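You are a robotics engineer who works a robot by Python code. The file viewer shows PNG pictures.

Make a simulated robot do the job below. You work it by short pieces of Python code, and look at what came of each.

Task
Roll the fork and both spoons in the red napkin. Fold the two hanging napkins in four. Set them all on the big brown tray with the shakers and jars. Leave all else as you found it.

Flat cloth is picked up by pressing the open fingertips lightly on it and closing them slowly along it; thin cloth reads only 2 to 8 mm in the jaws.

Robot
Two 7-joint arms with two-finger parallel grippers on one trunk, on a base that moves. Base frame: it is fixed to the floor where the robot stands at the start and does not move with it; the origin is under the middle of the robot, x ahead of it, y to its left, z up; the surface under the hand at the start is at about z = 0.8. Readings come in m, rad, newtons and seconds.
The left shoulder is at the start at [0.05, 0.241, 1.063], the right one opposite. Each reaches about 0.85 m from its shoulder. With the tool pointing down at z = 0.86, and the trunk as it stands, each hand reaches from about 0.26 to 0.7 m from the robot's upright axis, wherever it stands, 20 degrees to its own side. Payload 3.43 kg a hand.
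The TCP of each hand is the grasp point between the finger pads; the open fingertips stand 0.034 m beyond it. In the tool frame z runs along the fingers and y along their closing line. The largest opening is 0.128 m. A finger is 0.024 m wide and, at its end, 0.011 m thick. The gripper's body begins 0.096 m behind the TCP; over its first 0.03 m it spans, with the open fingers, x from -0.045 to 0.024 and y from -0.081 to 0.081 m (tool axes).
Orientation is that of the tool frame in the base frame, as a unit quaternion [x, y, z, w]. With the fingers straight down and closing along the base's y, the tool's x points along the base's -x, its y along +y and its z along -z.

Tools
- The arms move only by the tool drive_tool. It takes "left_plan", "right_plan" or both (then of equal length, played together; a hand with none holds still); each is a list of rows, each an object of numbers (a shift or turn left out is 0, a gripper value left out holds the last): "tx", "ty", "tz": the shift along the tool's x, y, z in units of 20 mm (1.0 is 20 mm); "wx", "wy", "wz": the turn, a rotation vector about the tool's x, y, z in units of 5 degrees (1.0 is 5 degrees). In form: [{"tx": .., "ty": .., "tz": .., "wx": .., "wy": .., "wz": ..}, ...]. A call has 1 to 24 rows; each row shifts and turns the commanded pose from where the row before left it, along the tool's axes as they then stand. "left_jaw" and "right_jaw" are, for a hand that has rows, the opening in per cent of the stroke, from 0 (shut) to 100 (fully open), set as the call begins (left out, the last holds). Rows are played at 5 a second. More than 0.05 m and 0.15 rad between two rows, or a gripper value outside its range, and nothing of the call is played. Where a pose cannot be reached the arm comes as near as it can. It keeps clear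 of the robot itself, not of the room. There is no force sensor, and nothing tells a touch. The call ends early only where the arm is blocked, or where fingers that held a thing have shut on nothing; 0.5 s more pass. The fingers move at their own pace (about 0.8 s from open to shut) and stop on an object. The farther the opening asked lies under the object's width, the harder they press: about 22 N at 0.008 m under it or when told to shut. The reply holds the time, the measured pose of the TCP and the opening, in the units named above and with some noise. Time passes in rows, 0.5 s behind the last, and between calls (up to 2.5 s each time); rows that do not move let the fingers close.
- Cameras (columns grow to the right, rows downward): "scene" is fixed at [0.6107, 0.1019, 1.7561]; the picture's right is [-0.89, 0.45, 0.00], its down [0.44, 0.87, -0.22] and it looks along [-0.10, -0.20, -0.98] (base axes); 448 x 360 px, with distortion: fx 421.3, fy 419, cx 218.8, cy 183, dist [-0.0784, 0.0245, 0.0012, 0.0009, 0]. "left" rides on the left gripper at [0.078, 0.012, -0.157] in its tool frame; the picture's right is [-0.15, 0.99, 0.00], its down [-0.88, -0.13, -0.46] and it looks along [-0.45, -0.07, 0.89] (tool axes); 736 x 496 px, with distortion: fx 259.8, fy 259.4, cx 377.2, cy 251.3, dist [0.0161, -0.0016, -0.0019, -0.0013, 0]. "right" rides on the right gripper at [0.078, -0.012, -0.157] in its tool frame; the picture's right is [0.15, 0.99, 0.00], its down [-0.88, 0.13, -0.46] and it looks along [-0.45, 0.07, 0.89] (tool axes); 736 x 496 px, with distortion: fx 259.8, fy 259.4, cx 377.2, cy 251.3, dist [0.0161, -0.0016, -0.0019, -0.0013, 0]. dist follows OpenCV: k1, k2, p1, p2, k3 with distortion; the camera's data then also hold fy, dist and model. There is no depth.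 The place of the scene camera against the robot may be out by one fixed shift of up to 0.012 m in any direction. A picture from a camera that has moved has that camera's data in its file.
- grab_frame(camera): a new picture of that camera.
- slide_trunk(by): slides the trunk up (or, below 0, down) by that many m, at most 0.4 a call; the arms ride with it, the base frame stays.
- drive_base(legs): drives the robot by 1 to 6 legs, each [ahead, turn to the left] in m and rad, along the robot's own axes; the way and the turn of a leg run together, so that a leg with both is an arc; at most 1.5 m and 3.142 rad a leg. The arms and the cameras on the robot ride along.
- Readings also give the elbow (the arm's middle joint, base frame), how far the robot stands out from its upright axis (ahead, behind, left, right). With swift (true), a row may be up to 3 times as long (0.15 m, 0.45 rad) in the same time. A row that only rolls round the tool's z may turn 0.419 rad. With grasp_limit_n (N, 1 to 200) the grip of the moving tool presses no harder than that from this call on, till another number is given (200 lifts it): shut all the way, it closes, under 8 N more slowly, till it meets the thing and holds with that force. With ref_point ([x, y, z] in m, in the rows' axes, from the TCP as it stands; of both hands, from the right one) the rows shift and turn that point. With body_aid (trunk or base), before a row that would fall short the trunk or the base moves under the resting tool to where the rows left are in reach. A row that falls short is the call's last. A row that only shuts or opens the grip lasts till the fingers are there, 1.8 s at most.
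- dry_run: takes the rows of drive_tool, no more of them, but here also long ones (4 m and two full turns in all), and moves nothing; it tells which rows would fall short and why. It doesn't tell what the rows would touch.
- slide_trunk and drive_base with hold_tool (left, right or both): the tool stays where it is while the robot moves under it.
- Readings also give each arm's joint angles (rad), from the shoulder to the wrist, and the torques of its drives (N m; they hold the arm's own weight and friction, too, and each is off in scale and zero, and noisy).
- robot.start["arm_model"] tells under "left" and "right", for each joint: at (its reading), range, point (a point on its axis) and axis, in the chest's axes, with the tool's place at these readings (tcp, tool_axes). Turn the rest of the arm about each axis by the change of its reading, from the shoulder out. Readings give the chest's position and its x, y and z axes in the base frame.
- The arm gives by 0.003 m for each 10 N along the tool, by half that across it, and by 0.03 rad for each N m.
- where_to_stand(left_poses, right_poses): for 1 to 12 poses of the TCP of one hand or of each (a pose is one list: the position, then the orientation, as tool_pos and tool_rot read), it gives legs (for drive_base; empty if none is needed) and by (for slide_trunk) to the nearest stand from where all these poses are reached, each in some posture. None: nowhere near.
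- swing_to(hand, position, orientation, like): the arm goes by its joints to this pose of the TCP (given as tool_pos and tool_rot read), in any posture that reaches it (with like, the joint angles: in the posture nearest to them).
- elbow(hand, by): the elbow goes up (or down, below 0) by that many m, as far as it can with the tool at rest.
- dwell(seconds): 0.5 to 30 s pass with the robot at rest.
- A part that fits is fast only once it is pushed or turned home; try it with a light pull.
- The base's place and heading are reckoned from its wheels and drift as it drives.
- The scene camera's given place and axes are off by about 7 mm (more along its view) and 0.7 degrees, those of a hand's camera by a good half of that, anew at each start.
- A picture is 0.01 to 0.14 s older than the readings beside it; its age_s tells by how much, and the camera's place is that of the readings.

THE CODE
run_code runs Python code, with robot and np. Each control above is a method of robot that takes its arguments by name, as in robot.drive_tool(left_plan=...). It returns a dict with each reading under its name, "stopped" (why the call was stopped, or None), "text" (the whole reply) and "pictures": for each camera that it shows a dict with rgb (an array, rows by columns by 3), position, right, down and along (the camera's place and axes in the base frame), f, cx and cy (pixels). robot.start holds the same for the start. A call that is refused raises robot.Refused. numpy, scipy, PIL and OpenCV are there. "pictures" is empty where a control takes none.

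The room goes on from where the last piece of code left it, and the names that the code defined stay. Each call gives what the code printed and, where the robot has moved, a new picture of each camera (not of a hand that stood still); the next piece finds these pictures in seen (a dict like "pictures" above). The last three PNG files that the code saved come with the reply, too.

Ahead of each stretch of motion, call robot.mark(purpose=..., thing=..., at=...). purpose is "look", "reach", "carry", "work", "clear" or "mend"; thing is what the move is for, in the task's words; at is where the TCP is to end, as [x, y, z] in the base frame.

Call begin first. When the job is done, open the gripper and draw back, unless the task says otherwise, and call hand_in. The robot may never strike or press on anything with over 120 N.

Request:
begin()

```text
The code runs in /workdir/runs/start0.
time_s: 0.0
left_tool_pos: [0.5258, 0.2745, 0.965]
left_tool_rot: [-0.002, 1.0, -0.001, 0.0]
left_width: 0.128
left_joint angles: [1.96, 0.737, -1.74, 1.377, -1.306, 1.717, -2.505]
left_joint torques: [8.91, -2.66, 8.04, -2.66, 0.12, 0.0, 0.06]
left_elbow: [0.276, 0.435, 1.152]
right_tool_pos: [0.3975, -0.1912, 1.0051]
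right_tool_rot: [0.003, 1.0, -0.002, 0.002]
right_width: 0.128
right_joint angles: [2.15, 0.784, -1.7, 1.876, -1.101, 1.717, -2.037]
right_joint torques: [9.65, -1.76, 5.19, -2.47, -0.04, 0.05, 0.01]
right_elbow: [0.247, -0.446, 1.188]
trunk travel left (down, up): [-0.234, 0.167]
robot x, y, heading: [0.0004, -0.0023, -0.001]
stands out: [0.57, 0.28, 0.5, 0.51]
chest position: [-0.0, -0.0, 1.0628]
chest axes: [[1.0, 0.0, 0.0], [0.0, 1.0, 0.0], [0.0, 0.0, 1.0]]
at 0 s; pictures: scene, right, left
```

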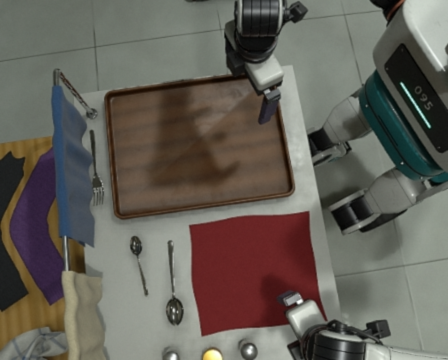

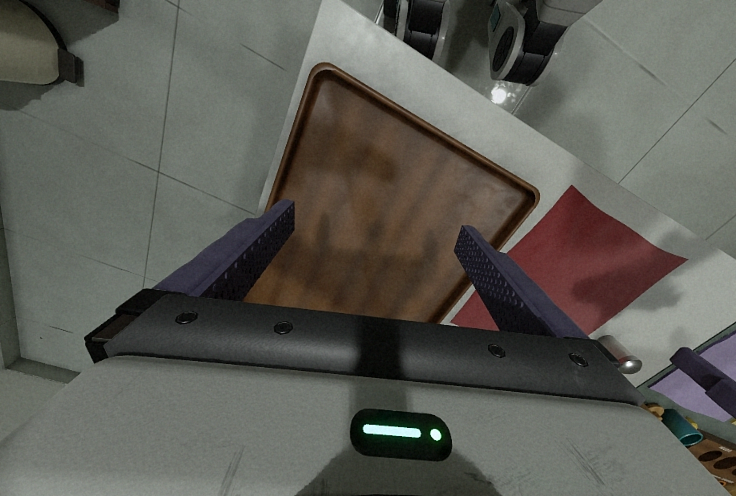

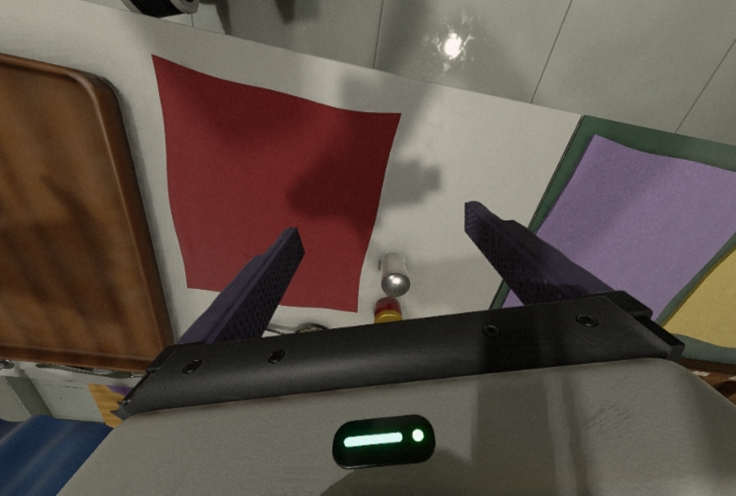

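```python
import numpy as np, cv2
from PIL import Image
print(robot.start.keys())
for k,v in robot.start.items():
    if k not in('pictures',): print(k, v)
for c,p in robot.start['pictures'].items():
    print(c,{k:v for k,v in p.items() if k!='rgb'})
S=robot.start['pictures']
Image.fromarray(S['scene']['rgb']).resize((1344,1080),Image.BICUBIC).save('s.png')
print([m for m in dir(robot) if not m.startswith('_')])
```

```text
dict_keys(['stopped', 'text', 'time_s', 'left_tool_pos', 'left_tool_rot', 'left_width', 'left_joint angles', 'left_joint torques', 'left_elbow', 'right_tool_pos', 'right_tool_rot', 'right_width', 'right_joint angles', 'right_joint torques', 'right_elbow', 'trunk travel left (down, up)', 'robot x, y, heading', 'stands out', 'chest position', 'chest axes', 'pictures', 'arm_model'])
stopped None
text time_s: 0.0
left_tool_pos: [0.5258, 0.2745, 0.965]
left_tool_rot: [-0.002, 1.0, -0.001, 0.0]
left_width: 0.128
left_joint angles: [1.96, 0.737, -1.74, 1.377, -1.306, 1.717, -2.505]
left_joint torques: [8.91, -2.66, 8.04, -2.66, 0.12, 0.0, 0.06]
left_elbow: [0.276, 0.435, 1.152]
right_tool_pos: [0.3975, -0.1912, 1.0051]
right_tool_rot: [0.003, 1.0, -0.002, 0.002]
right_width: 0.128
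right_joint angles: [2.15, 0.784, -1.7, 1.876, -1.101, 1.717, -2.037]
right_joint torques: [9.65, -1.76, 5.19, -2.47, -0.04, 0.05, 0.01]
right_elbow: [0.247, -0.446, 1.188]
trunk travel left (down, up): [-0.234, 0.167]
robot x, y, heading: [0.0004, -0.0023, -0.001]
stands out: [0.57, 0.28, 0.5, 0.51]
chest position: [-0.0, -0.0, 1.0628]
chest axes: [[1.0, 0.0, 0.0], [0.0, 1.0, 0.0], [0.0, 0.0, 1.0]]
time_s 0.0
left_tool_pos [0.5258, 0.2745, 0.965]
left_tool_rot [-0.002, 1.0, -0.001, 0.0]
left_width 0.128
left_joint angles [1.96, 0.737, -1.74, 1.377, -1.306, 1.717, -2.505]
left_joint torques [8.91, -2.66, 8.04, -2.66, 0.12, 0.0, 0.06]
left_elbow [0.276, 0.435, 1.152]
right_tool_pos [0.3975, -0.1912, 1.0051]
right_tool_rot [0.003, 1.0, -0.002, 0.002]
right_width 0.128
right_joint angles [2.15, 0.784, -1.7, 1.876, -1.101, 1.717, -2.037]
right_joint torques [9.65, -1.76, 5.19, -2.47, -0.04, 0.05, 0.01]
right_elbow [0.247, -0.446, 1.188]
trunk travel left (down, up) [-0.234, 0.167]
robot x, y, heading [0.0004, -0.0023, -0.001]
stands out [0.57, 0.28, 0.5, 0.51]
chest position [-0.0, -0.0, 1.0628]
chest axes [[1.0, 0.0, 0.0], [0.0, 1.0, 0.0], [0.0, 0.0, 1.0]]
arm_model {'left': {'at': [1.95983, 0.73723, -1.74062, 1.37672, -1.3062, 1.71705, -2.50385], 'range': [[-1.15192, 2.96706], [-0.40143, 2.56563], [-2.56563, 2.56563], [0.03491, 2.51327], [-2.86234, 2.86234], [-2.00713, 2.00713], [-3.00197, 3.00197]], 'point': [[0.05, 0.1767, 0.0], [0.05, 0.2411, 0.0], [0.1137, 0.3037, 0.0261], [0.2759, 0.4349, 0.0889], [0.3632, 0.3946, 0.1082], [0.5257, 0.275, 0.1383], [0.5257, 0.2749, 0.0833]], 'axis': [[0.0, -1.0, 0.0], [-0.3793, 0.0, 0.9253], [-0.6851, -0.6722, -0.2808], [0.2687, 0.1251, -0.9551], [-0.7965, 0.5865, -0.1473], [0.5931, 0.8051, -0.0015], [-0.0004, 0.0022, 1.0]], 'slides':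 [False, False, False, False, False, False, False], 'tcp': [0.5258, 0.2745, -0.0977], 'tool_axes': [[-1.0, -0.0028, -0.0004], [-0.0028, 1.0, -0.0022], [0.0004, -0.0022, -1.0]]}, 'right': {'at': [2.14972, 0.784, -1.7003, 1.87658, -1.10113, 1.7174, -2.0368], 'range': [[-1.15192, 2.96706], [-0.40143, 2.56563], [-2.56563, 2.56563], [0.03491, 2.51327], [-2.86234, 2.86234], [-2.00713, 2.00713], [-3.00197, 3.00197]], 'point': [[0.05, -0.1768, 0.0], [0.05, -0.2412, 0.0], [0.1051, -0.3068, 0.036], [0.2469, -0.446, 0.1256], [0.3051, -0.3705, 0.1486], [0.3965, -0.1906, 0.1783], [0.3967, -0.1907, 0.1233]], 'axis': [[0.0, -1.0, 0.0], [0.5471, 0.0, -0.837], [0.5928, -0.7061, 0.3875], [-0.4662, 0.0915, 0.8799], [0.4478, 0.8822, 0.1455], [-0.8913, 0.4533, -0.005], [0.0042, -0.0028, -1.0]], 'slides': [False, False, False, False, False, False, False], 'tcp': [0.3975, -0.1912, -0.0577], 'tool_axes': [[-1.0, 0.0044, -0.0042], [0.0044, 1.0, -0.0028], [0.0042, -0.0028, -1.0]]}}
scene {'position': array([0.6107, 0.1019, 1.7561]), 'right': array([-0.894 ,  0.4481,  0.    ]), 'down': array([ 0.4372,  0.8723, -0.2189]), 'along': array([-0.0981, -0.1957, -0.9758]), 'f': 421.3, 'cx': 218.8, 'cy': 183.0, 'fy': 419.0, 'dist': array([-0.0784,  0.0245,  0.0012,  0.0009,  0.    ]), 'model': 'radial', 'age_s': 0.048}
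right {'position': array([ 0.3192, -0.2019,  1.1617]), 'right': array([-0.1406,  0.9901, -0.0029]), 'down': array([0.8796, 0.1263, 0.4587]), 'along': array([ 0.4545,  0.062 , -0.8885]), 'f': 259.8, 'cx': 377.2, 'cy': 251.3, 'fy': 259.4, 'dist': array([ 0.0161, -0.0016, -0.0019, -0.0013,  0.    ]), 'model': 'radial', 'age_s': 0.036}
left {'position': array([0.4478, 0.2875, 1.1213]), 'right': array([ 0.1448,  0.9894, -0.002 ]), 'down': array([ 0.8807, -0.1281,  0.4561]), 'along': array([ 0.4511, -0.0678, -0.8899]), 'f': 259.8, 'cx': 377.2, 'cy': 251.3, 'fy': 259.4, 'dist': array([ 0.0161, -0.0016, -0.0019, -0.0013,  0.    ]), 'model': 'radial', 'age_s': 0.028}
['Refused', 'start']
at 0 s; pictures: s.png
```

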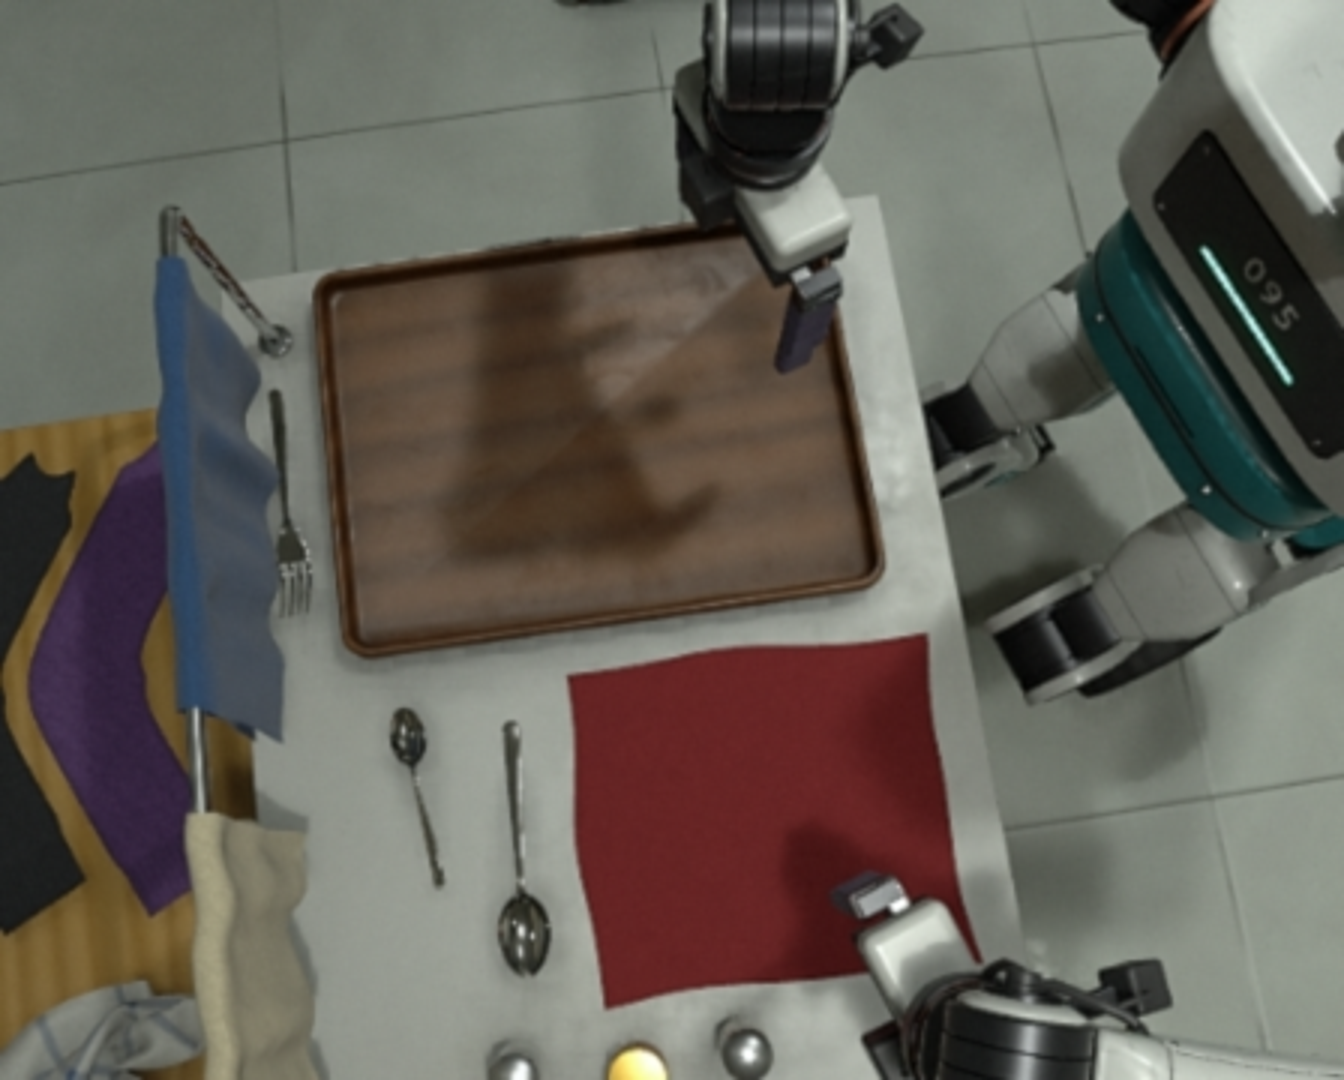

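```python
from scipy.spatial.transform import Rotation as Rot
def camR(p): return np.array([p['right'],p['down'],p['along']],float)
def Kof(p): return np.array([[p['f'],0,p['cx']],[0,p['fy'],p['cy']],[0,0,1.]])
def proj(p,X):
    X=np.asarray(X,float); sh=X.shape[:-1]; X=X.reshape(-1,3)
    c=(X-p['position'])@camR(p).T
    x=c[:,0]/c[:,2]; y=c[:,1]/c[:,2]
    k1,k2,p1,p2,k3=p['dist']; r2=x*x+y*y
    d=1+k1*r2+k2*r2*r2+k3*r2**3
    xd=x*d+2*p1*x*y+p2*(r2+2*x*x); yd=y*d+p1*(r2+2*y*y)+2*p2*x*y
    uv=np.stack([p['f']*xd+p['cx'],p['fy']*yd+p['cy']],-1)
    uv[(c[:,2]<=0.01)|(r2>6)]=-1e4
    return uv.reshape(sh+(2,))
def ray(p,uv):
    uv=np.asarray(uv,float).reshape(-1,1,2)
    n=cv2.undistortPoints(uv,Kof(p),np.array(p['dist'],float)).reshape(-1,2)
    d=np.c_[n,np.ones(len(n))]@camR(p)
    return d/np.linalg.norm(d,axis=1,keepdims=True)
def onz(p,uv,z):
    d=ray(p,uv); t=(z-p['position'][2])/d[:,2]
    r=p['position']+d*t[:,None]
    return r[0] if len(r)==1 else r
def tri(obs):
    A=np.zeros((3,3));b=np.zeros(3);L=[]
    for p,uv in obs:
        d=ray(p,uv)[0];M=np.eye(3)-np.outer(d,d);A+=M;b+=M@p['position'];L.append((M,p['position']))
    X=np.linalg.solve(A,b)
    return X,[round(float(np.linalg.norm(M@(X-o))),4) for M,o in L]
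def crop(p,box,s,name):
    im=Image.fromarray(p['rgb']).crop(box); im.resize((im.width*s,im.height*s),Image.BICUBIC).save(name)
S0=robot.start['pictures']
sc=S0['scene']
for n,uv in dict(tabcorner=(879/3,197/3),tabedge=(1020/3,920/3),tabfar=(222/3,280/3),tabfar2=(258/3,810/3),
   r1=(569/3,677/3),r2=(928/3,635/3),r3=(980/3,960/3),r4=(607/3,1008/3)).items():
    print(n,onz(sc,np.array(uv)-0.33,0.8))
crop(S0['left'],(0,0,736,496),2,'l.png');crop(S0['right'],(0,0,736,496),2,'r.png')
```

```text
tabcorner [ 0.21300699 -0.27868809  0.8       ]
tabedge [0.40188973 0.27998426 0.8       ]
tabfar [ 0.73328437 -0.45691039  0.8       ]
tabfar2 [ 0.87184598 -0.04471091  0.8       ]
r1 [ 0.61904945 -0.03113837  0.8       ]
r2 [0.35930562 0.0629894  0.8       ]
r3 [0.44223897 0.29137516 0.8       ]
r4 [0.7000786  0.19869407 0.8       ]
at 0 s; pictures: l.png, r.png
```

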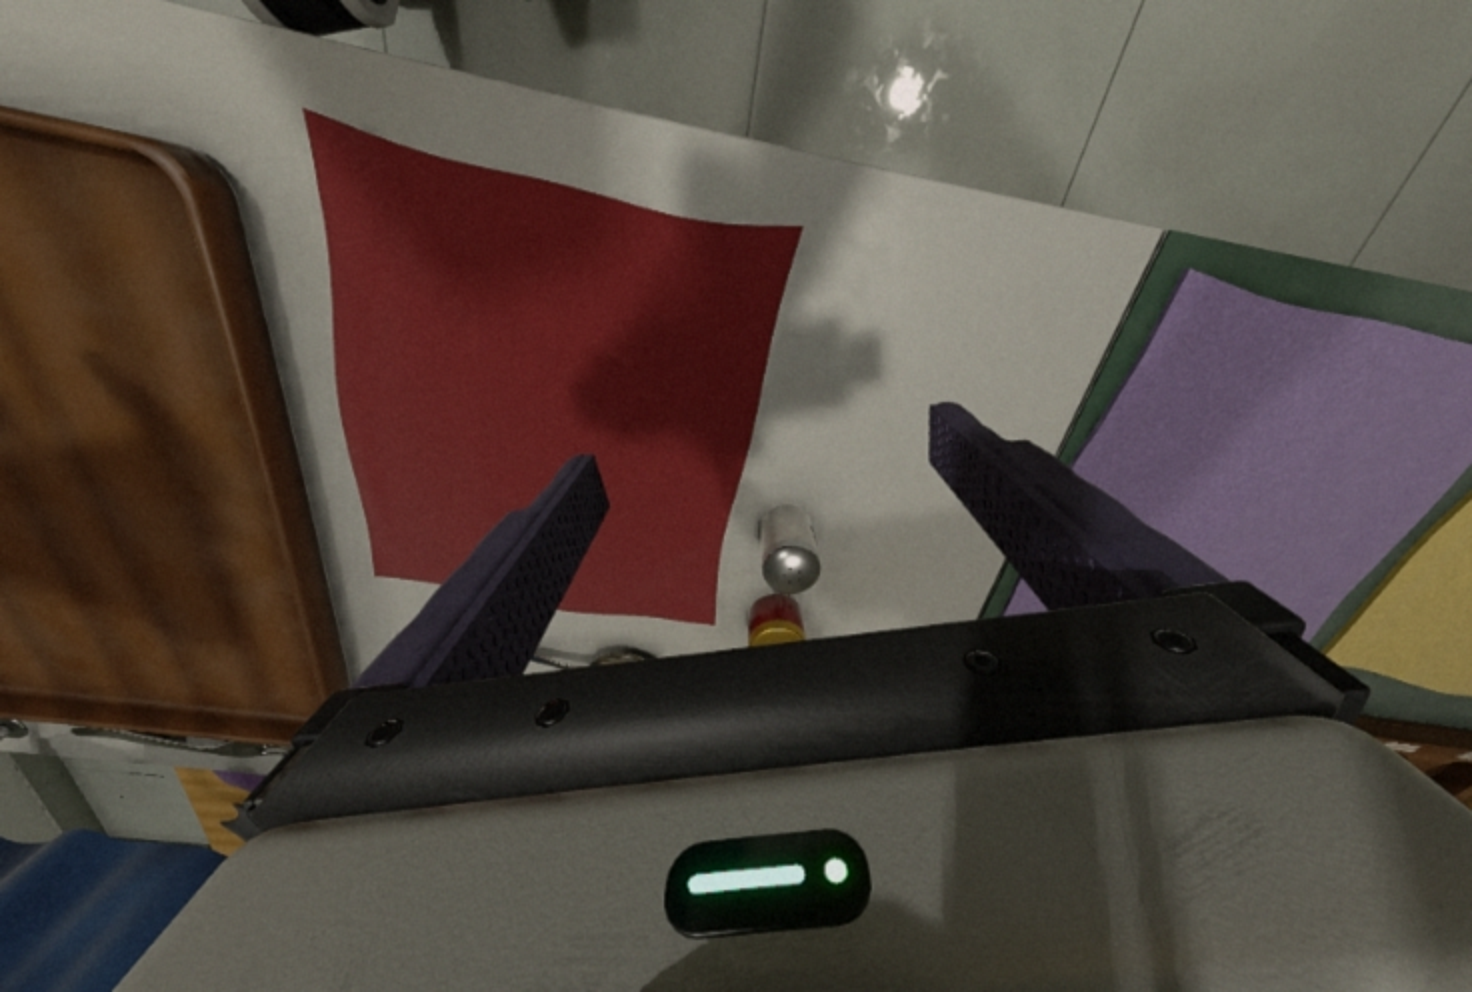

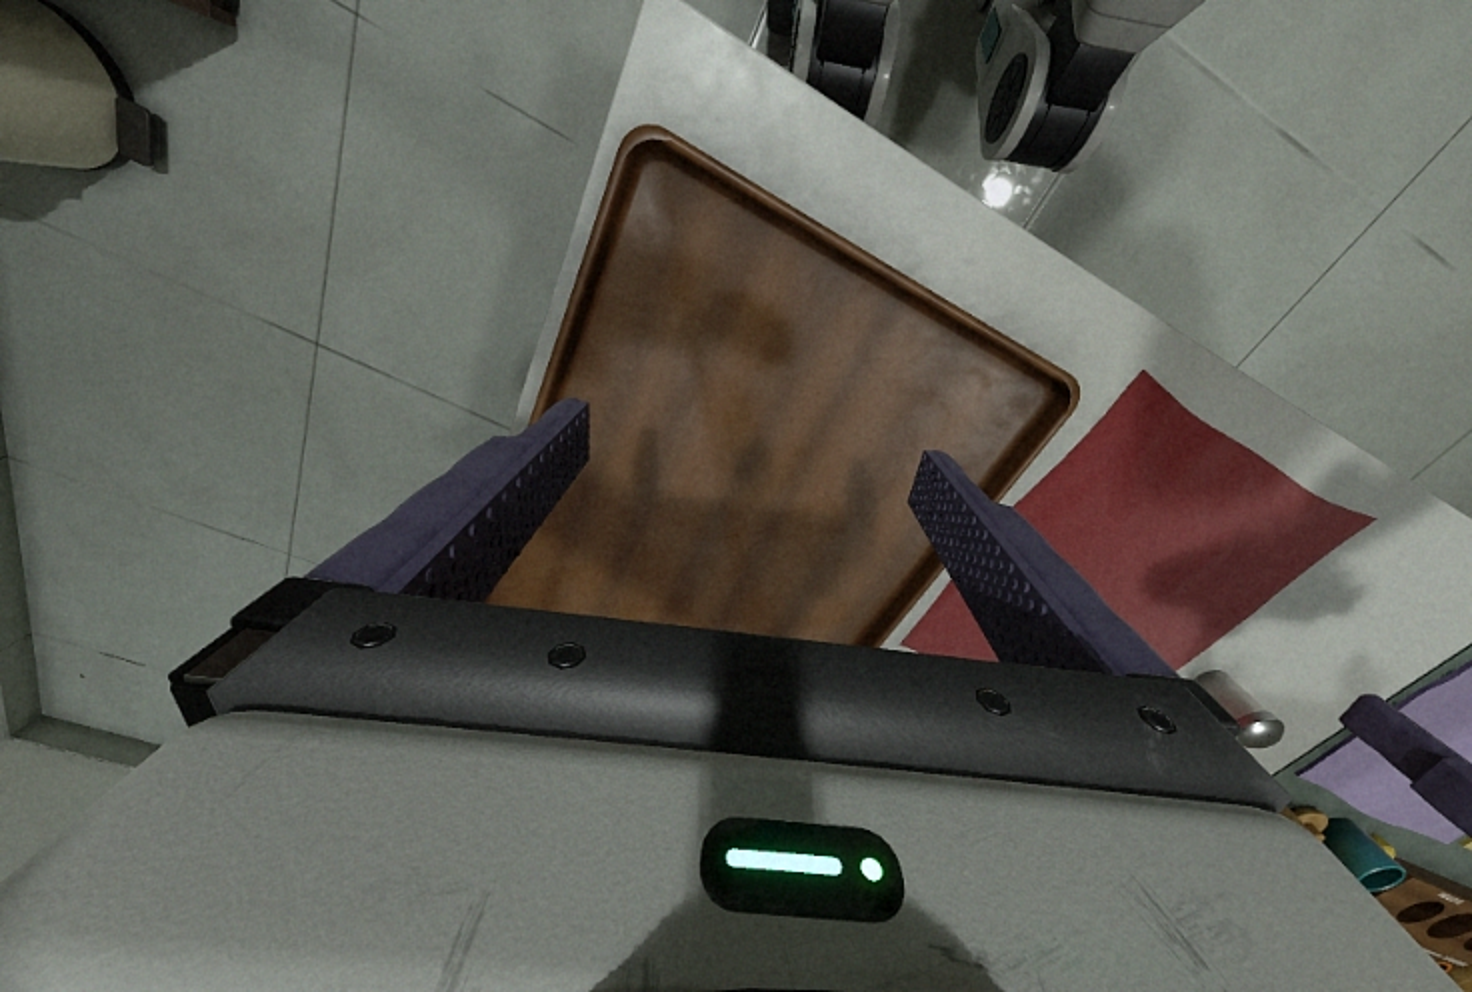

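```python
L0,R0=S0['left'],S0['right']
def px(x,y,s): return (np.array([x,y])+0.5)/s-0.5
print(tri([(L0,px(304,108,2)),(R0,px(1144,369,2))]), tri([(L0,px(304,108,2)),(R0,px(1144,369,2)),(sc,px(928,635,3))]))
print(tri([(L0,px(803,226,2)),(R0,px(1377,519,2))]))
print(tri([(L0,px(375,575,2)),(R0,px(902,643,2))]),tri([(L0,px(375,575,2)),(R0,px(902,643,2)),(sc,px(569,677,3))]))
print(tri([(L0,px(715,625,2)),(sc,px(607,1008,3))]))
print('shaker top',tri([(L0,px(791,568,2)),(R0,px(1260,727,2)),(sc,px(747,1053,3))]))
TH=np.radians(-18.7)
U=np.array([np.cos(TH),np.sin(TH),0]);V=np.array([-np.sin(TH),np.cos(TH),0]);Z=np.array([0,0,1.])
def W(u,v,z): return u*U+v*V+z*Z
def T(X): X=np.asarray(X); return np.stack([X@U,X@V,X[...,2]],-1)
def ortho(p,z=0.8,ur=(0.2,1.0),vr=(-0.3,0.9),res=0.001,grid=0.05,name=None,gain=1.0):
    us=np.arange(ur[1],ur[0],-res);vs=np.arange(vr[1],vr[0],-res)
    uu,vv=np.meshgrid(us,vs,indexing='ij')
    X=uu[...,None]*U+vv[...,None]*V+z*Z
    uv=proj(p,X).astype(np.float32)
    im=cv2.remap(p['rgb'],uv[...,0],uv[...,1],cv2.INTER_CUBIC)
    im=np.clip(im.astype(float)*gain,0,255).astype(np.uint8)
    if grid:
        ov=im.copy()
        for g in np.arange(np.ceil(ur[0]/grid),ur[1]/grid+1e-6)*grid:
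            y=int(round((ur[1]-g)/res));cv2.line(ov,(0,y),(im.shape[1],y),(0,255,255),1)
        for g in np.arange(np.ceil(vr[0]/grid),vr[1]/grid+1e-6)*grid:
            x=int(round((vr[1]-g)/res));cv2.line(ov,(x,0),(x,im.shape[0]),(0,255,255),1)
        im=cv2.addWeighted(im,0.78,ov,0.22,0)
        for g in np.arange(np.ceil(ur[0]/grid),ur[1]/grid+1e-6)*grid:
            y=int(round((ur[1]-g)/res));cv2.putText(im,'%.2f'%g,(2,y-2),0,0.4,(255,255,0),1)
        for g in np.arange(np.ceil(vr[0]/grid),vr[1]/grid+1e-6)*grid:
            x=int(round((vr[1]-g)/res));cv2.putText(im,'%.2f'%g,(x-14,12),0,0.4,(255,255,0),1)
    if name: Image.fromarray(im).save(name)
    return im
ortho(sc,name='o1.png',ur=(0.2,1.1),gain=1.3);ortho(L0,name='o2.png',ur=(0.2,1.1),gain=1.5);ortho(R0,name='o3.png',ur=(0.2,1.1),gain=1.3)
```

```text
(array([0.36338078, 0.07421607, 0.79883905]), [0.0011, 0.0011]) (array([0.36183134, 0.06930967, 0.80009704]), [0.005, 0.0036, 0.0067])
(array([0.44928044, 0.31316556, 0.7963175 ]), [0.0023, 0.0023])
(array([ 0.62887994, -0.02381376,  0.79978718]), [0.0011, 0.0011]) (array([ 0.6240568 , -0.02629502,  0.8030391 ]), [0.0062, 0.0007, 0.0067])
(array([0.70398712, 0.20793616, 0.80492942]), [0.0106, 0.0106])
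shaker top (array([0.62703028, 0.27241046, 0.85385313]), [0.0109, 0.001, 0.0106])
at 0 s; pictures: o1.png, o2.png, o3.png
```

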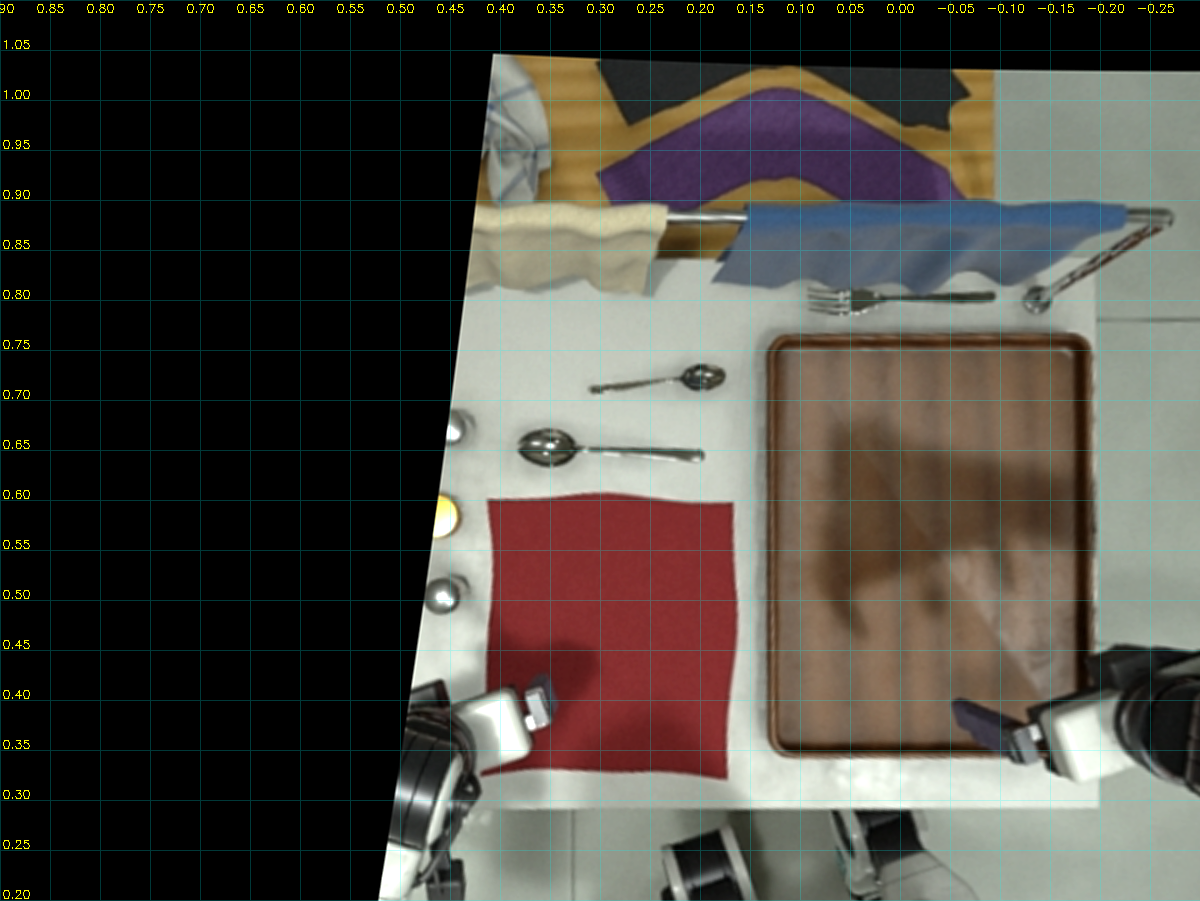

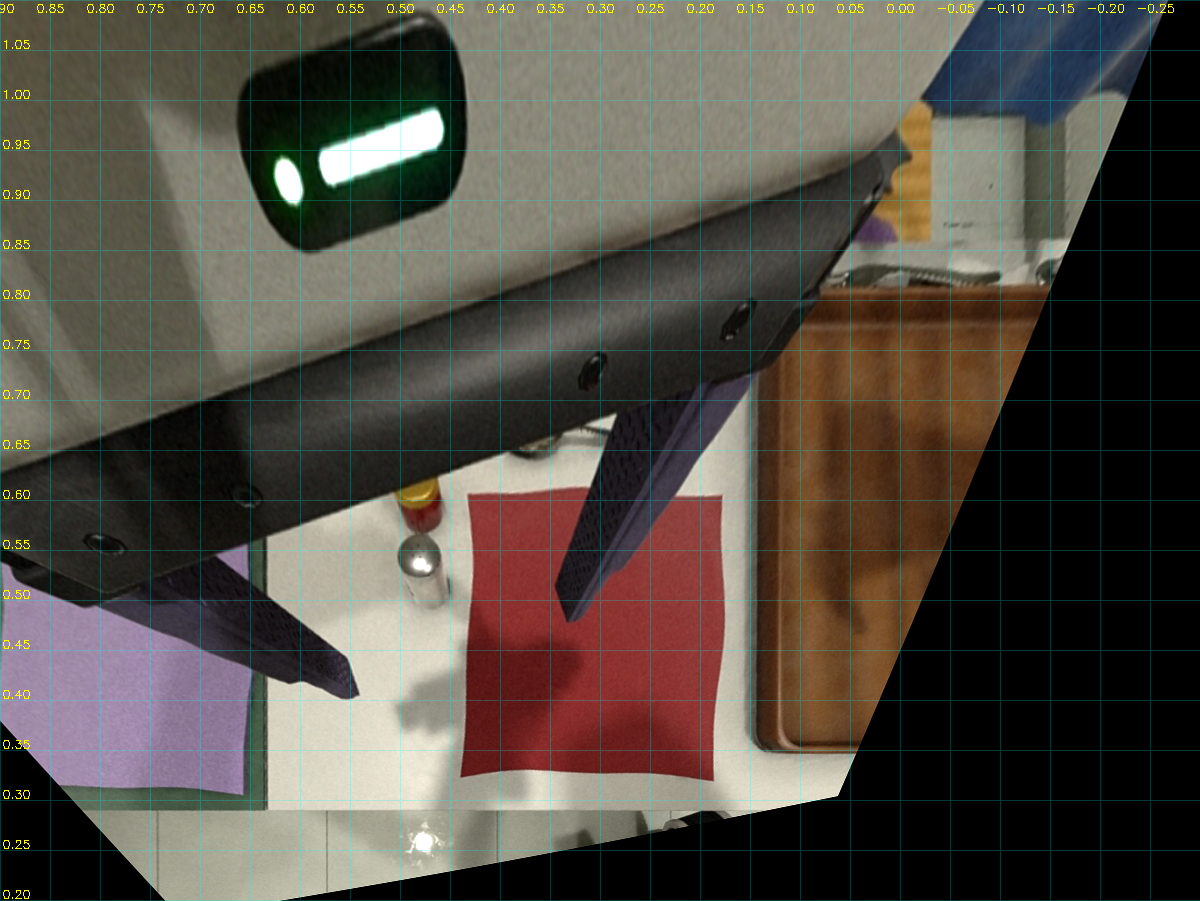

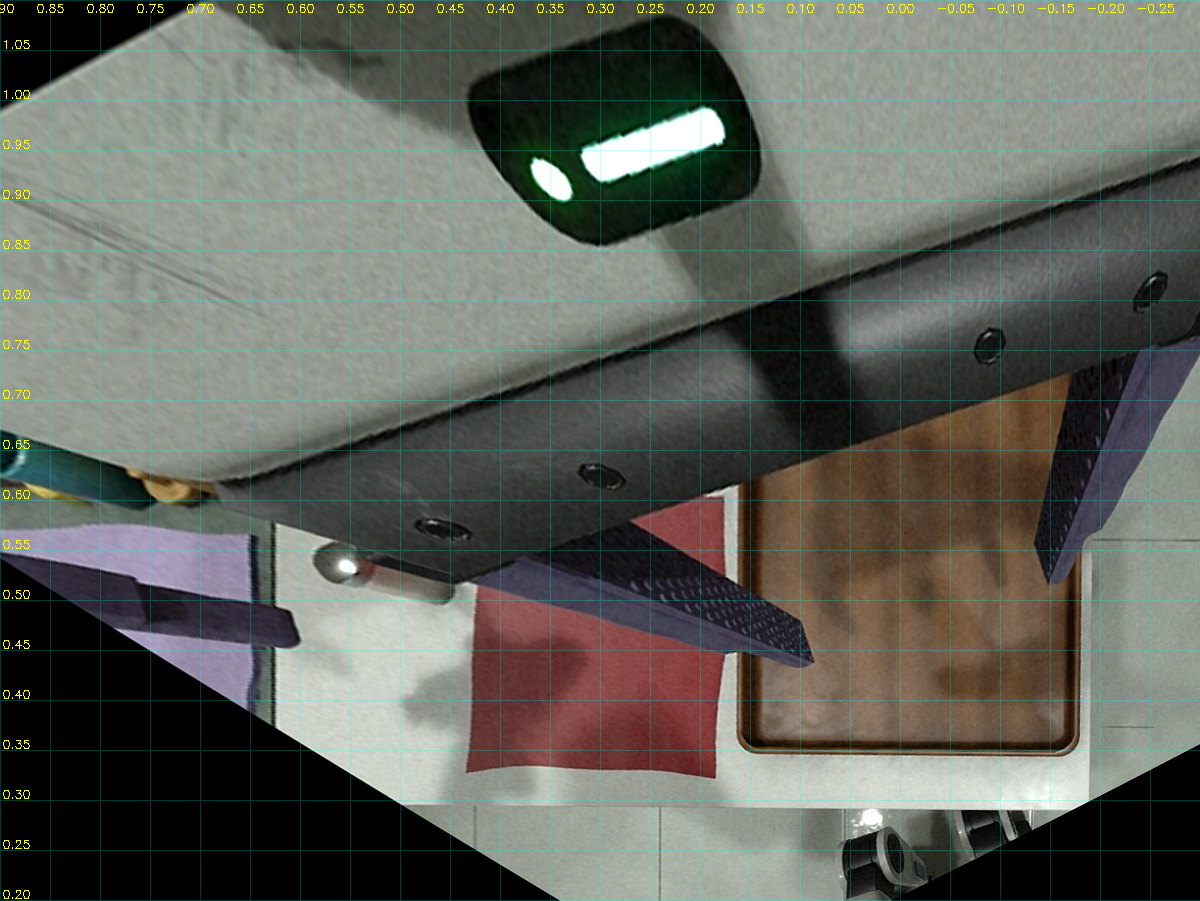

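```python
print('wheelL',tri([(sc,px(1050,640,3)),(R0,px(1045,110,2))]))
print('wheelR',tri([(sc,px(965,430,3)),(R0,px(850,70,2))]))
for n,uv,z in [('wheelL front',(990,625),0.08),('wheelL out',(1030,700),0.08),('trunk front',(1130,400),0.75),('trunk front',(1130,400),0.85),('chest',(1120,165),1.05)]:
    print(n,onz(sc,px(*uv,3),z))
def avg(cam,n=6):
    ps=[robot.grab_frame(camera=cam) for i in range(n)]
    ps=[p['pictures'][cam] for p in ps]
    q=dict(ps[-1]); q['rgb']=np.mean([p['rgb'].astype(float) for p in ps],0).round().astype(np.uint8)
    for k in ('position','right','down','along'): q[k]=np.mean([p[k] for p in ps],0)
    return q
sc1=avg('scene');L1=avg('left');R1=avg('right')
def crop(p,box,s,name,gamma=1.0):
    a=(255*(p['rgb']/255.)**gamma).astype(np.uint8)
    im=Image.fromarray(a).crop(box); im.resize((im.width*s,im.height*s),Image.BICUBIC).save(name)
crop(sc1,(30,55,190,360),4,'a.png',0.8)
crop(L1,(0,330,200,496),6,'b.png',0.6)
crop(R1,(576,320,736,496),6,'c.png',0.6)
```

```text
wheelL (array([0.14675058, 0.11063237, 0.41628878]), [0.0038, 0.0038])
wheelR (array([ 0.15544635, -0.12490057,  0.5104467 ]), [0.0133, 0.0133])
wheelL front [0.08815156 0.05955202 0.08      ]
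wheelL out [0.09062639 0.17214757 0.08      ]
trunk front [ 0.09251258 -0.0377181   0.75      ]
trunk front [ 0.14401714 -0.02384094  0.85      ]
chest [ 0.16936585 -0.13230843  1.05      ]
at 0 s; pictures: a.png, b.png, c.png
```

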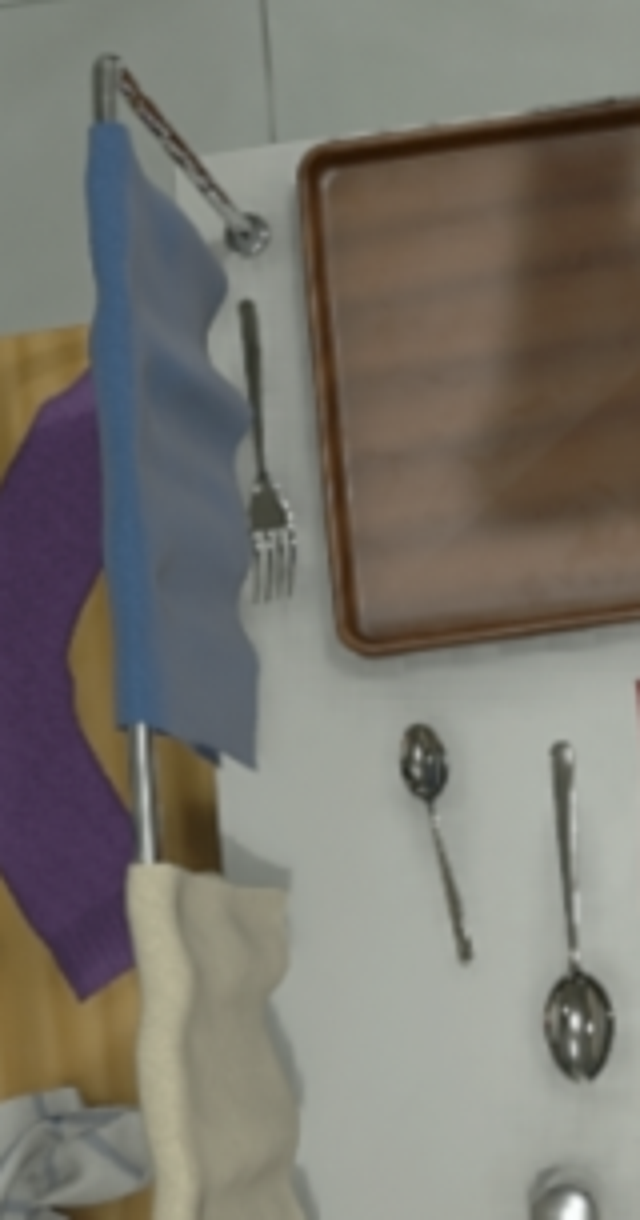

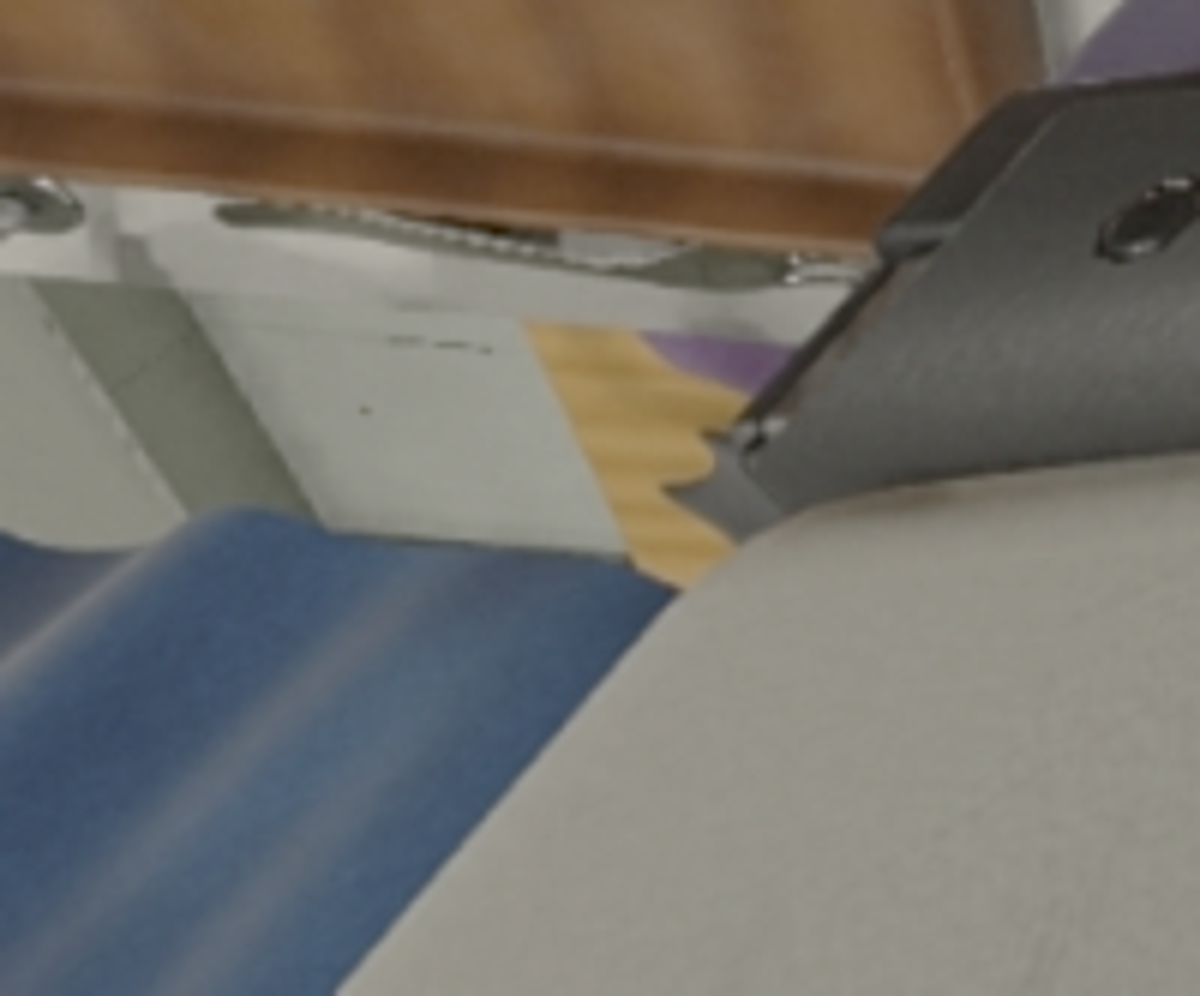

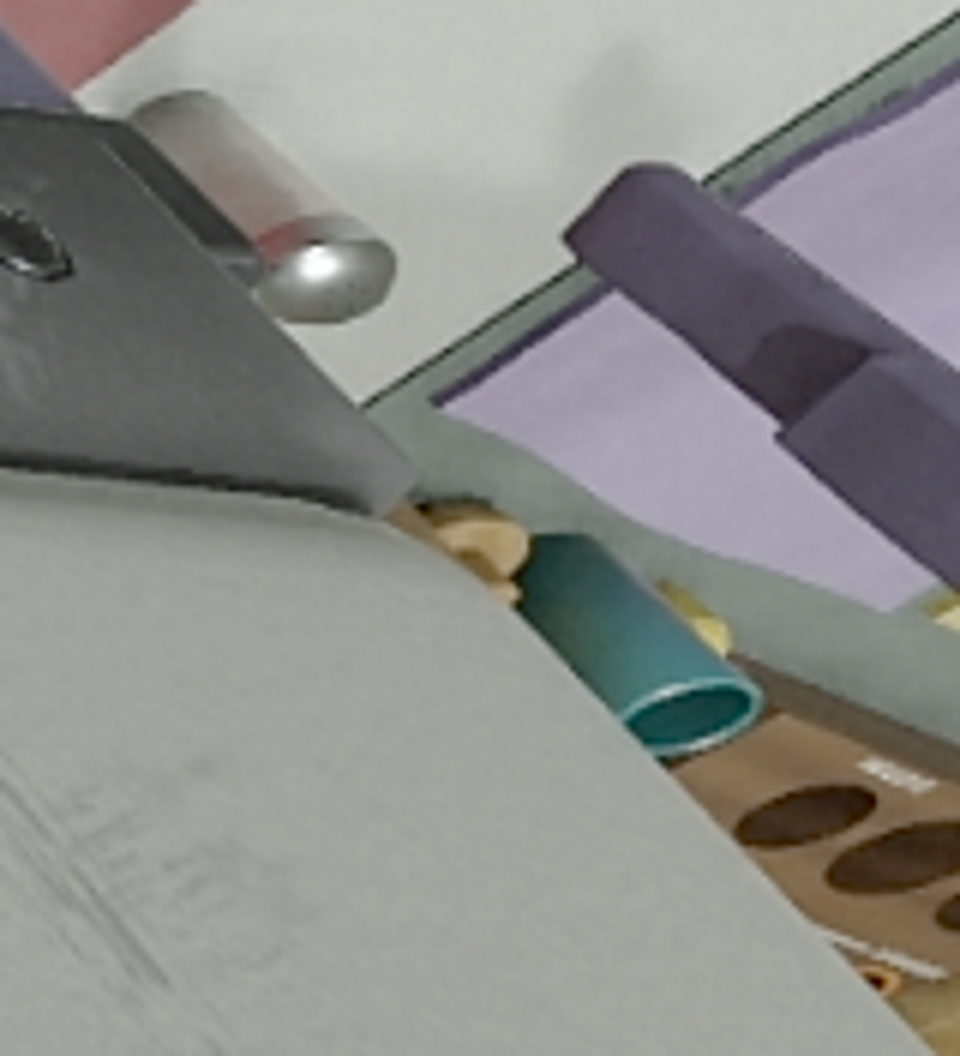

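```python
from scipy.optimize import least_squares
AM=robot.start['arm_model']
def fk(h,q,full=False):
    m=AM[h]; R=np.eye(3); t=np.zeros(3); pts=[]
    for i in range(7):
        a=np.array(m['axis'][i]);a=a/np.linalg.norm(a);p=np.array(m['point'][i])
        pts.append(R@p+t)
        Ri=Rot.from_rotvec(a*(q[i]-m['at'][i])).as_matrix()
        t=t+R@(p-Ri@p); R=R@Ri
    P=R@np.array(m['tcp'])+t; Rt=R@np.array(m['tool_axes']).T
    return (P,Rt,np.array(pts)) if full else (P,Rt)
def ik(h,P,Rt,q0,w=0.002):
    m=AM[h]; lo=np.array(m['range'])[:,0]+0.03;hi=np.array(m['range'])[:,1]-0.03
    q0=np.clip(np.array(q0,float),lo+1e-4,hi-1e-4)
    def f(q):
        p,R=fk(h,q)
        return np.r_[p-P,0.2*Rot.from_matrix(R@Rt.T).as_rotvec(),w*(q-q0)]
    s=least_squares(f,q0,bounds=(lo,hi))
    return s.x,np.linalg.norm(s.fun[:3]),np.linalg.norm(s.fun[3:6])/0.2
for h in AM:
    P,R,pts=fk(h,AM[h]['at'],True); print(h,np.linalg.norm(np.diff(pts,axis=0),axis=1),np.linalg.norm(pts[5]-P))
    for q4 in (0.035,0.3,0.6):
        q=list(AM[h]['at']);q[3]=q4;P,R,pts=fk(h,q,True);print(q4,np.linalg.norm(pts[5]-pts[1]))
# rail geometry from the scene camera
def show(n,X): print(n,np.round(T(X),4))
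o=np.array([30,55])
b=onz(sc,px(247,233,4)+o,0.803); show('post base',b)
d=ray(sc,px(107,68,4)+o)[0]
for z in (1.0,1.02,1.03,1.04,1.06): show('rail end',onz(sc,px(107,68,4)+o,z)); show('  rail mid',onz(sc,px(145,800,4)+o,z))
show('fork end',onz(sc,px(247,299,4)+o,0.803));show('fork neck',onz(sc,px(263,478,4)+o,0.812));show('fork tip',onz(sc,px(276,600,4)+o,0.808))
show('cam',sc['position'])
oL=np.array([0,330])
print(tri([(sc,px(247,299,4)+o),(L0,px(216,212,6)+oL)]))
show('L fork end',onz(L0,px(216,212,6)+oL,0.803));show('L post',onz(L0,px(20,205,6)+oL,0.803))
```

```text
left [0.0644     0.09304655 0.21786721 0.09807074 0.20400103 0.05500009] 0.23600055084681476
0.035 0.6106079562199008
0.3 0.6091323684272408
0.6 0.5945874386063994
right [0.0644     0.09292669 0.21797257 0.0980637  0.20396093 0.05500045] 0.23600288133834296
0.035 0.610563546362675
0.3 0.6090909683106922
0.6 0.5945503388938933
post base [ 0.7994 -0.1366  0.803 ]
rail end [ 0.8118 -0.1472  1.    ]
  rail mid [0.8123 0.2174 1.    ]
rail end [ 0.8048 -0.1356  1.02  ]
  rail mid [0.8053 0.2194 1.02  ]
rail end [ 0.8012 -0.1298  1.03  ]
  rail mid [0.8017 0.2204 1.03  ]
rail end [ 0.7977 -0.124   1.04  ]
  rail mid [0.7982 0.2214 1.04  ]
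rail end [ 0.7907 -0.1124  1.06  ]
  rail mid [0.7912 0.2234 1.06  ]
fork end [ 0.8022 -0.0938  0.803 ]
fork neck [0.7979 0.0218 0.812 ]
fork tip [0.7968 0.0942 0.808 ]
cam [0.5458 0.2923 1.7561]
(array([ 0.73325497, -0.33960917,  0.811059  ]), [0.0052, 0.0052])
L fork end [ 0.8185 -0.0949  0.803 ]
L post [ 0.8246 -0.1468  0.803 ]
at 0 s; pictures: none, as the robot has not moved
```

```python
LAST=robot.start
def upd(r):
    global LAST
    LAST=r
    if r.get('stopped'): print('STOPPED:',r['stopped'])
    return r
robot.mark(purpose='reach',thing='fork and spoons',at=[float(x) for x in W(0.576,0.495,0.965)])
r=upd(robot.drive_base(legs=[[0,1.021]]))
print(r['text'])
```

```text
time_s: 3.1
left_tool_pos: [0.0266, 0.5926, 0.965]
left_tool_rot: [-0.5, 0.866, -0.001, 0.0]
left_width: 0.128
left_joint angles: [1.958, 0.737, -1.738, 1.377, -1.307, 1.717, -2.505]
left_joint torques: [8.18, -3.09, 7.78, -2.62, 0.07, 0.08, 0.0]
left_elbow: [-0.238, 0.457, 1.151]
right_tool_pos: [0.3647, 0.2479, 1.005]
right_tool_rot: [-0.497, 0.868, -0.001, 0.002]
right_width: 0.128
right_joint angles: [2.149, 0.784, -1.7, 1.878, -1.101, 1.717, -2.035]
right_joint torques: [9.94, -1.28, 4.8, -2.53, -0.04, -0.01, 0.03]
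right_elbow: [0.51, -0.01, 1.188]
trunk travel left (down, up): [-0.234, 0.167]
robot x, y, heading: [-0.0013, -0.0018, 1.05]
stands out: [0.57, 0.28, 0.5, 0.51]
chest position: [0.0001, -0.0, 1.0628]
chest axes: [[0.5016, 0.8651, 0.0], [-0.8651, 0.5016, 0.0001], [0.0001, 0.0, 1.0]]
at 3 s; pictures: scene, right, left
```

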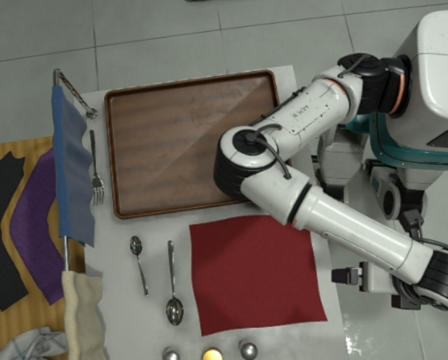

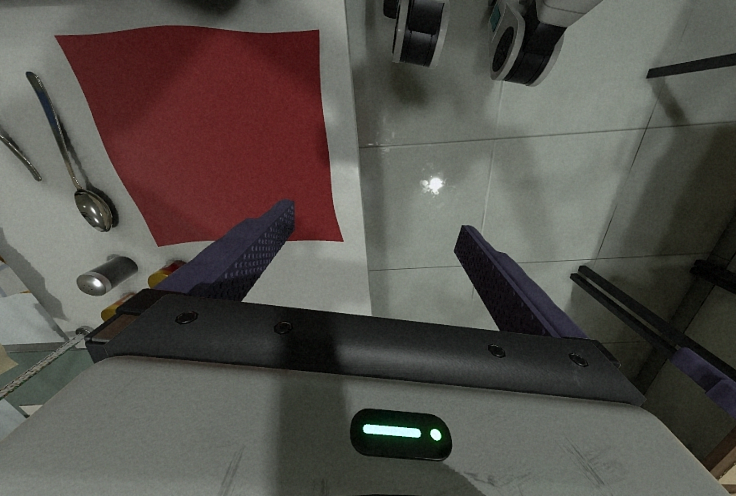

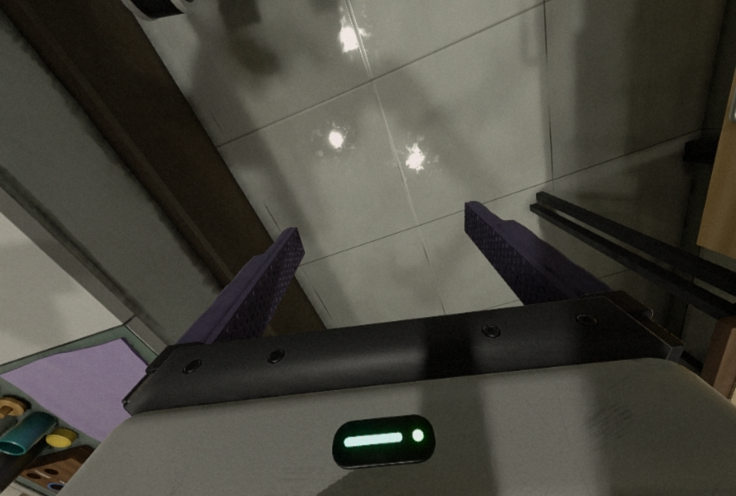

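```python
R2=avg('right');L2=avg('left');sc2=avg('scene')
for n,p,uv,z in [('leg1',L2,(540,200),0),('leg1R',R2,(578,272),0),('leg2R',R2,(650,73),0),('counter foot',L2,(220,150),0),('counter foot',L2,(320,325),0),('wood top',L2,(700,245),0.75),('wood top',L2,(700,245),0.45),('wood2',L2,(720,320),0.75),('wood2R',R2,(690,470),0.75)]:
    show(n,onz(p,uv,z))
print(T(tri([(L2,(720,320)),(R2,(700,450))])[0]))
crop(R2,(0,200,220,420),5,'a.png',0.7)
crop(L2,(0,0,736,496),2,'b.png',0.55)
ortho(R2,name='c.png',ur=(0.25,0.9),vr=(0.05,0.75),res=0.0007,gain=1.5)
print(T(R2['position']))
```

```text
leg1 [-0.753   1.0416  0.    ]
leg1R [-0.7377  1.0534  0.    ]
leg2R [-0.74   0.198  0.   ]
counter foot [0.4427 0.3963 0.    ]
counter foot [0.4683 1.3722 0.    ]
wood top [-0.6052  0.837   0.75  ]
wood top [-0.9386  1.1115  0.45  ]
wood2 [-0.667   1.0207  0.75  ]
wood2R [-0.6333  1.29    0.75  ]
[-0.61982235  1.0803977   0.75759981]
[0.26070397 0.27278534 1.1617    ]
at 3 s; pictures: a.png, b.png, c.png
```

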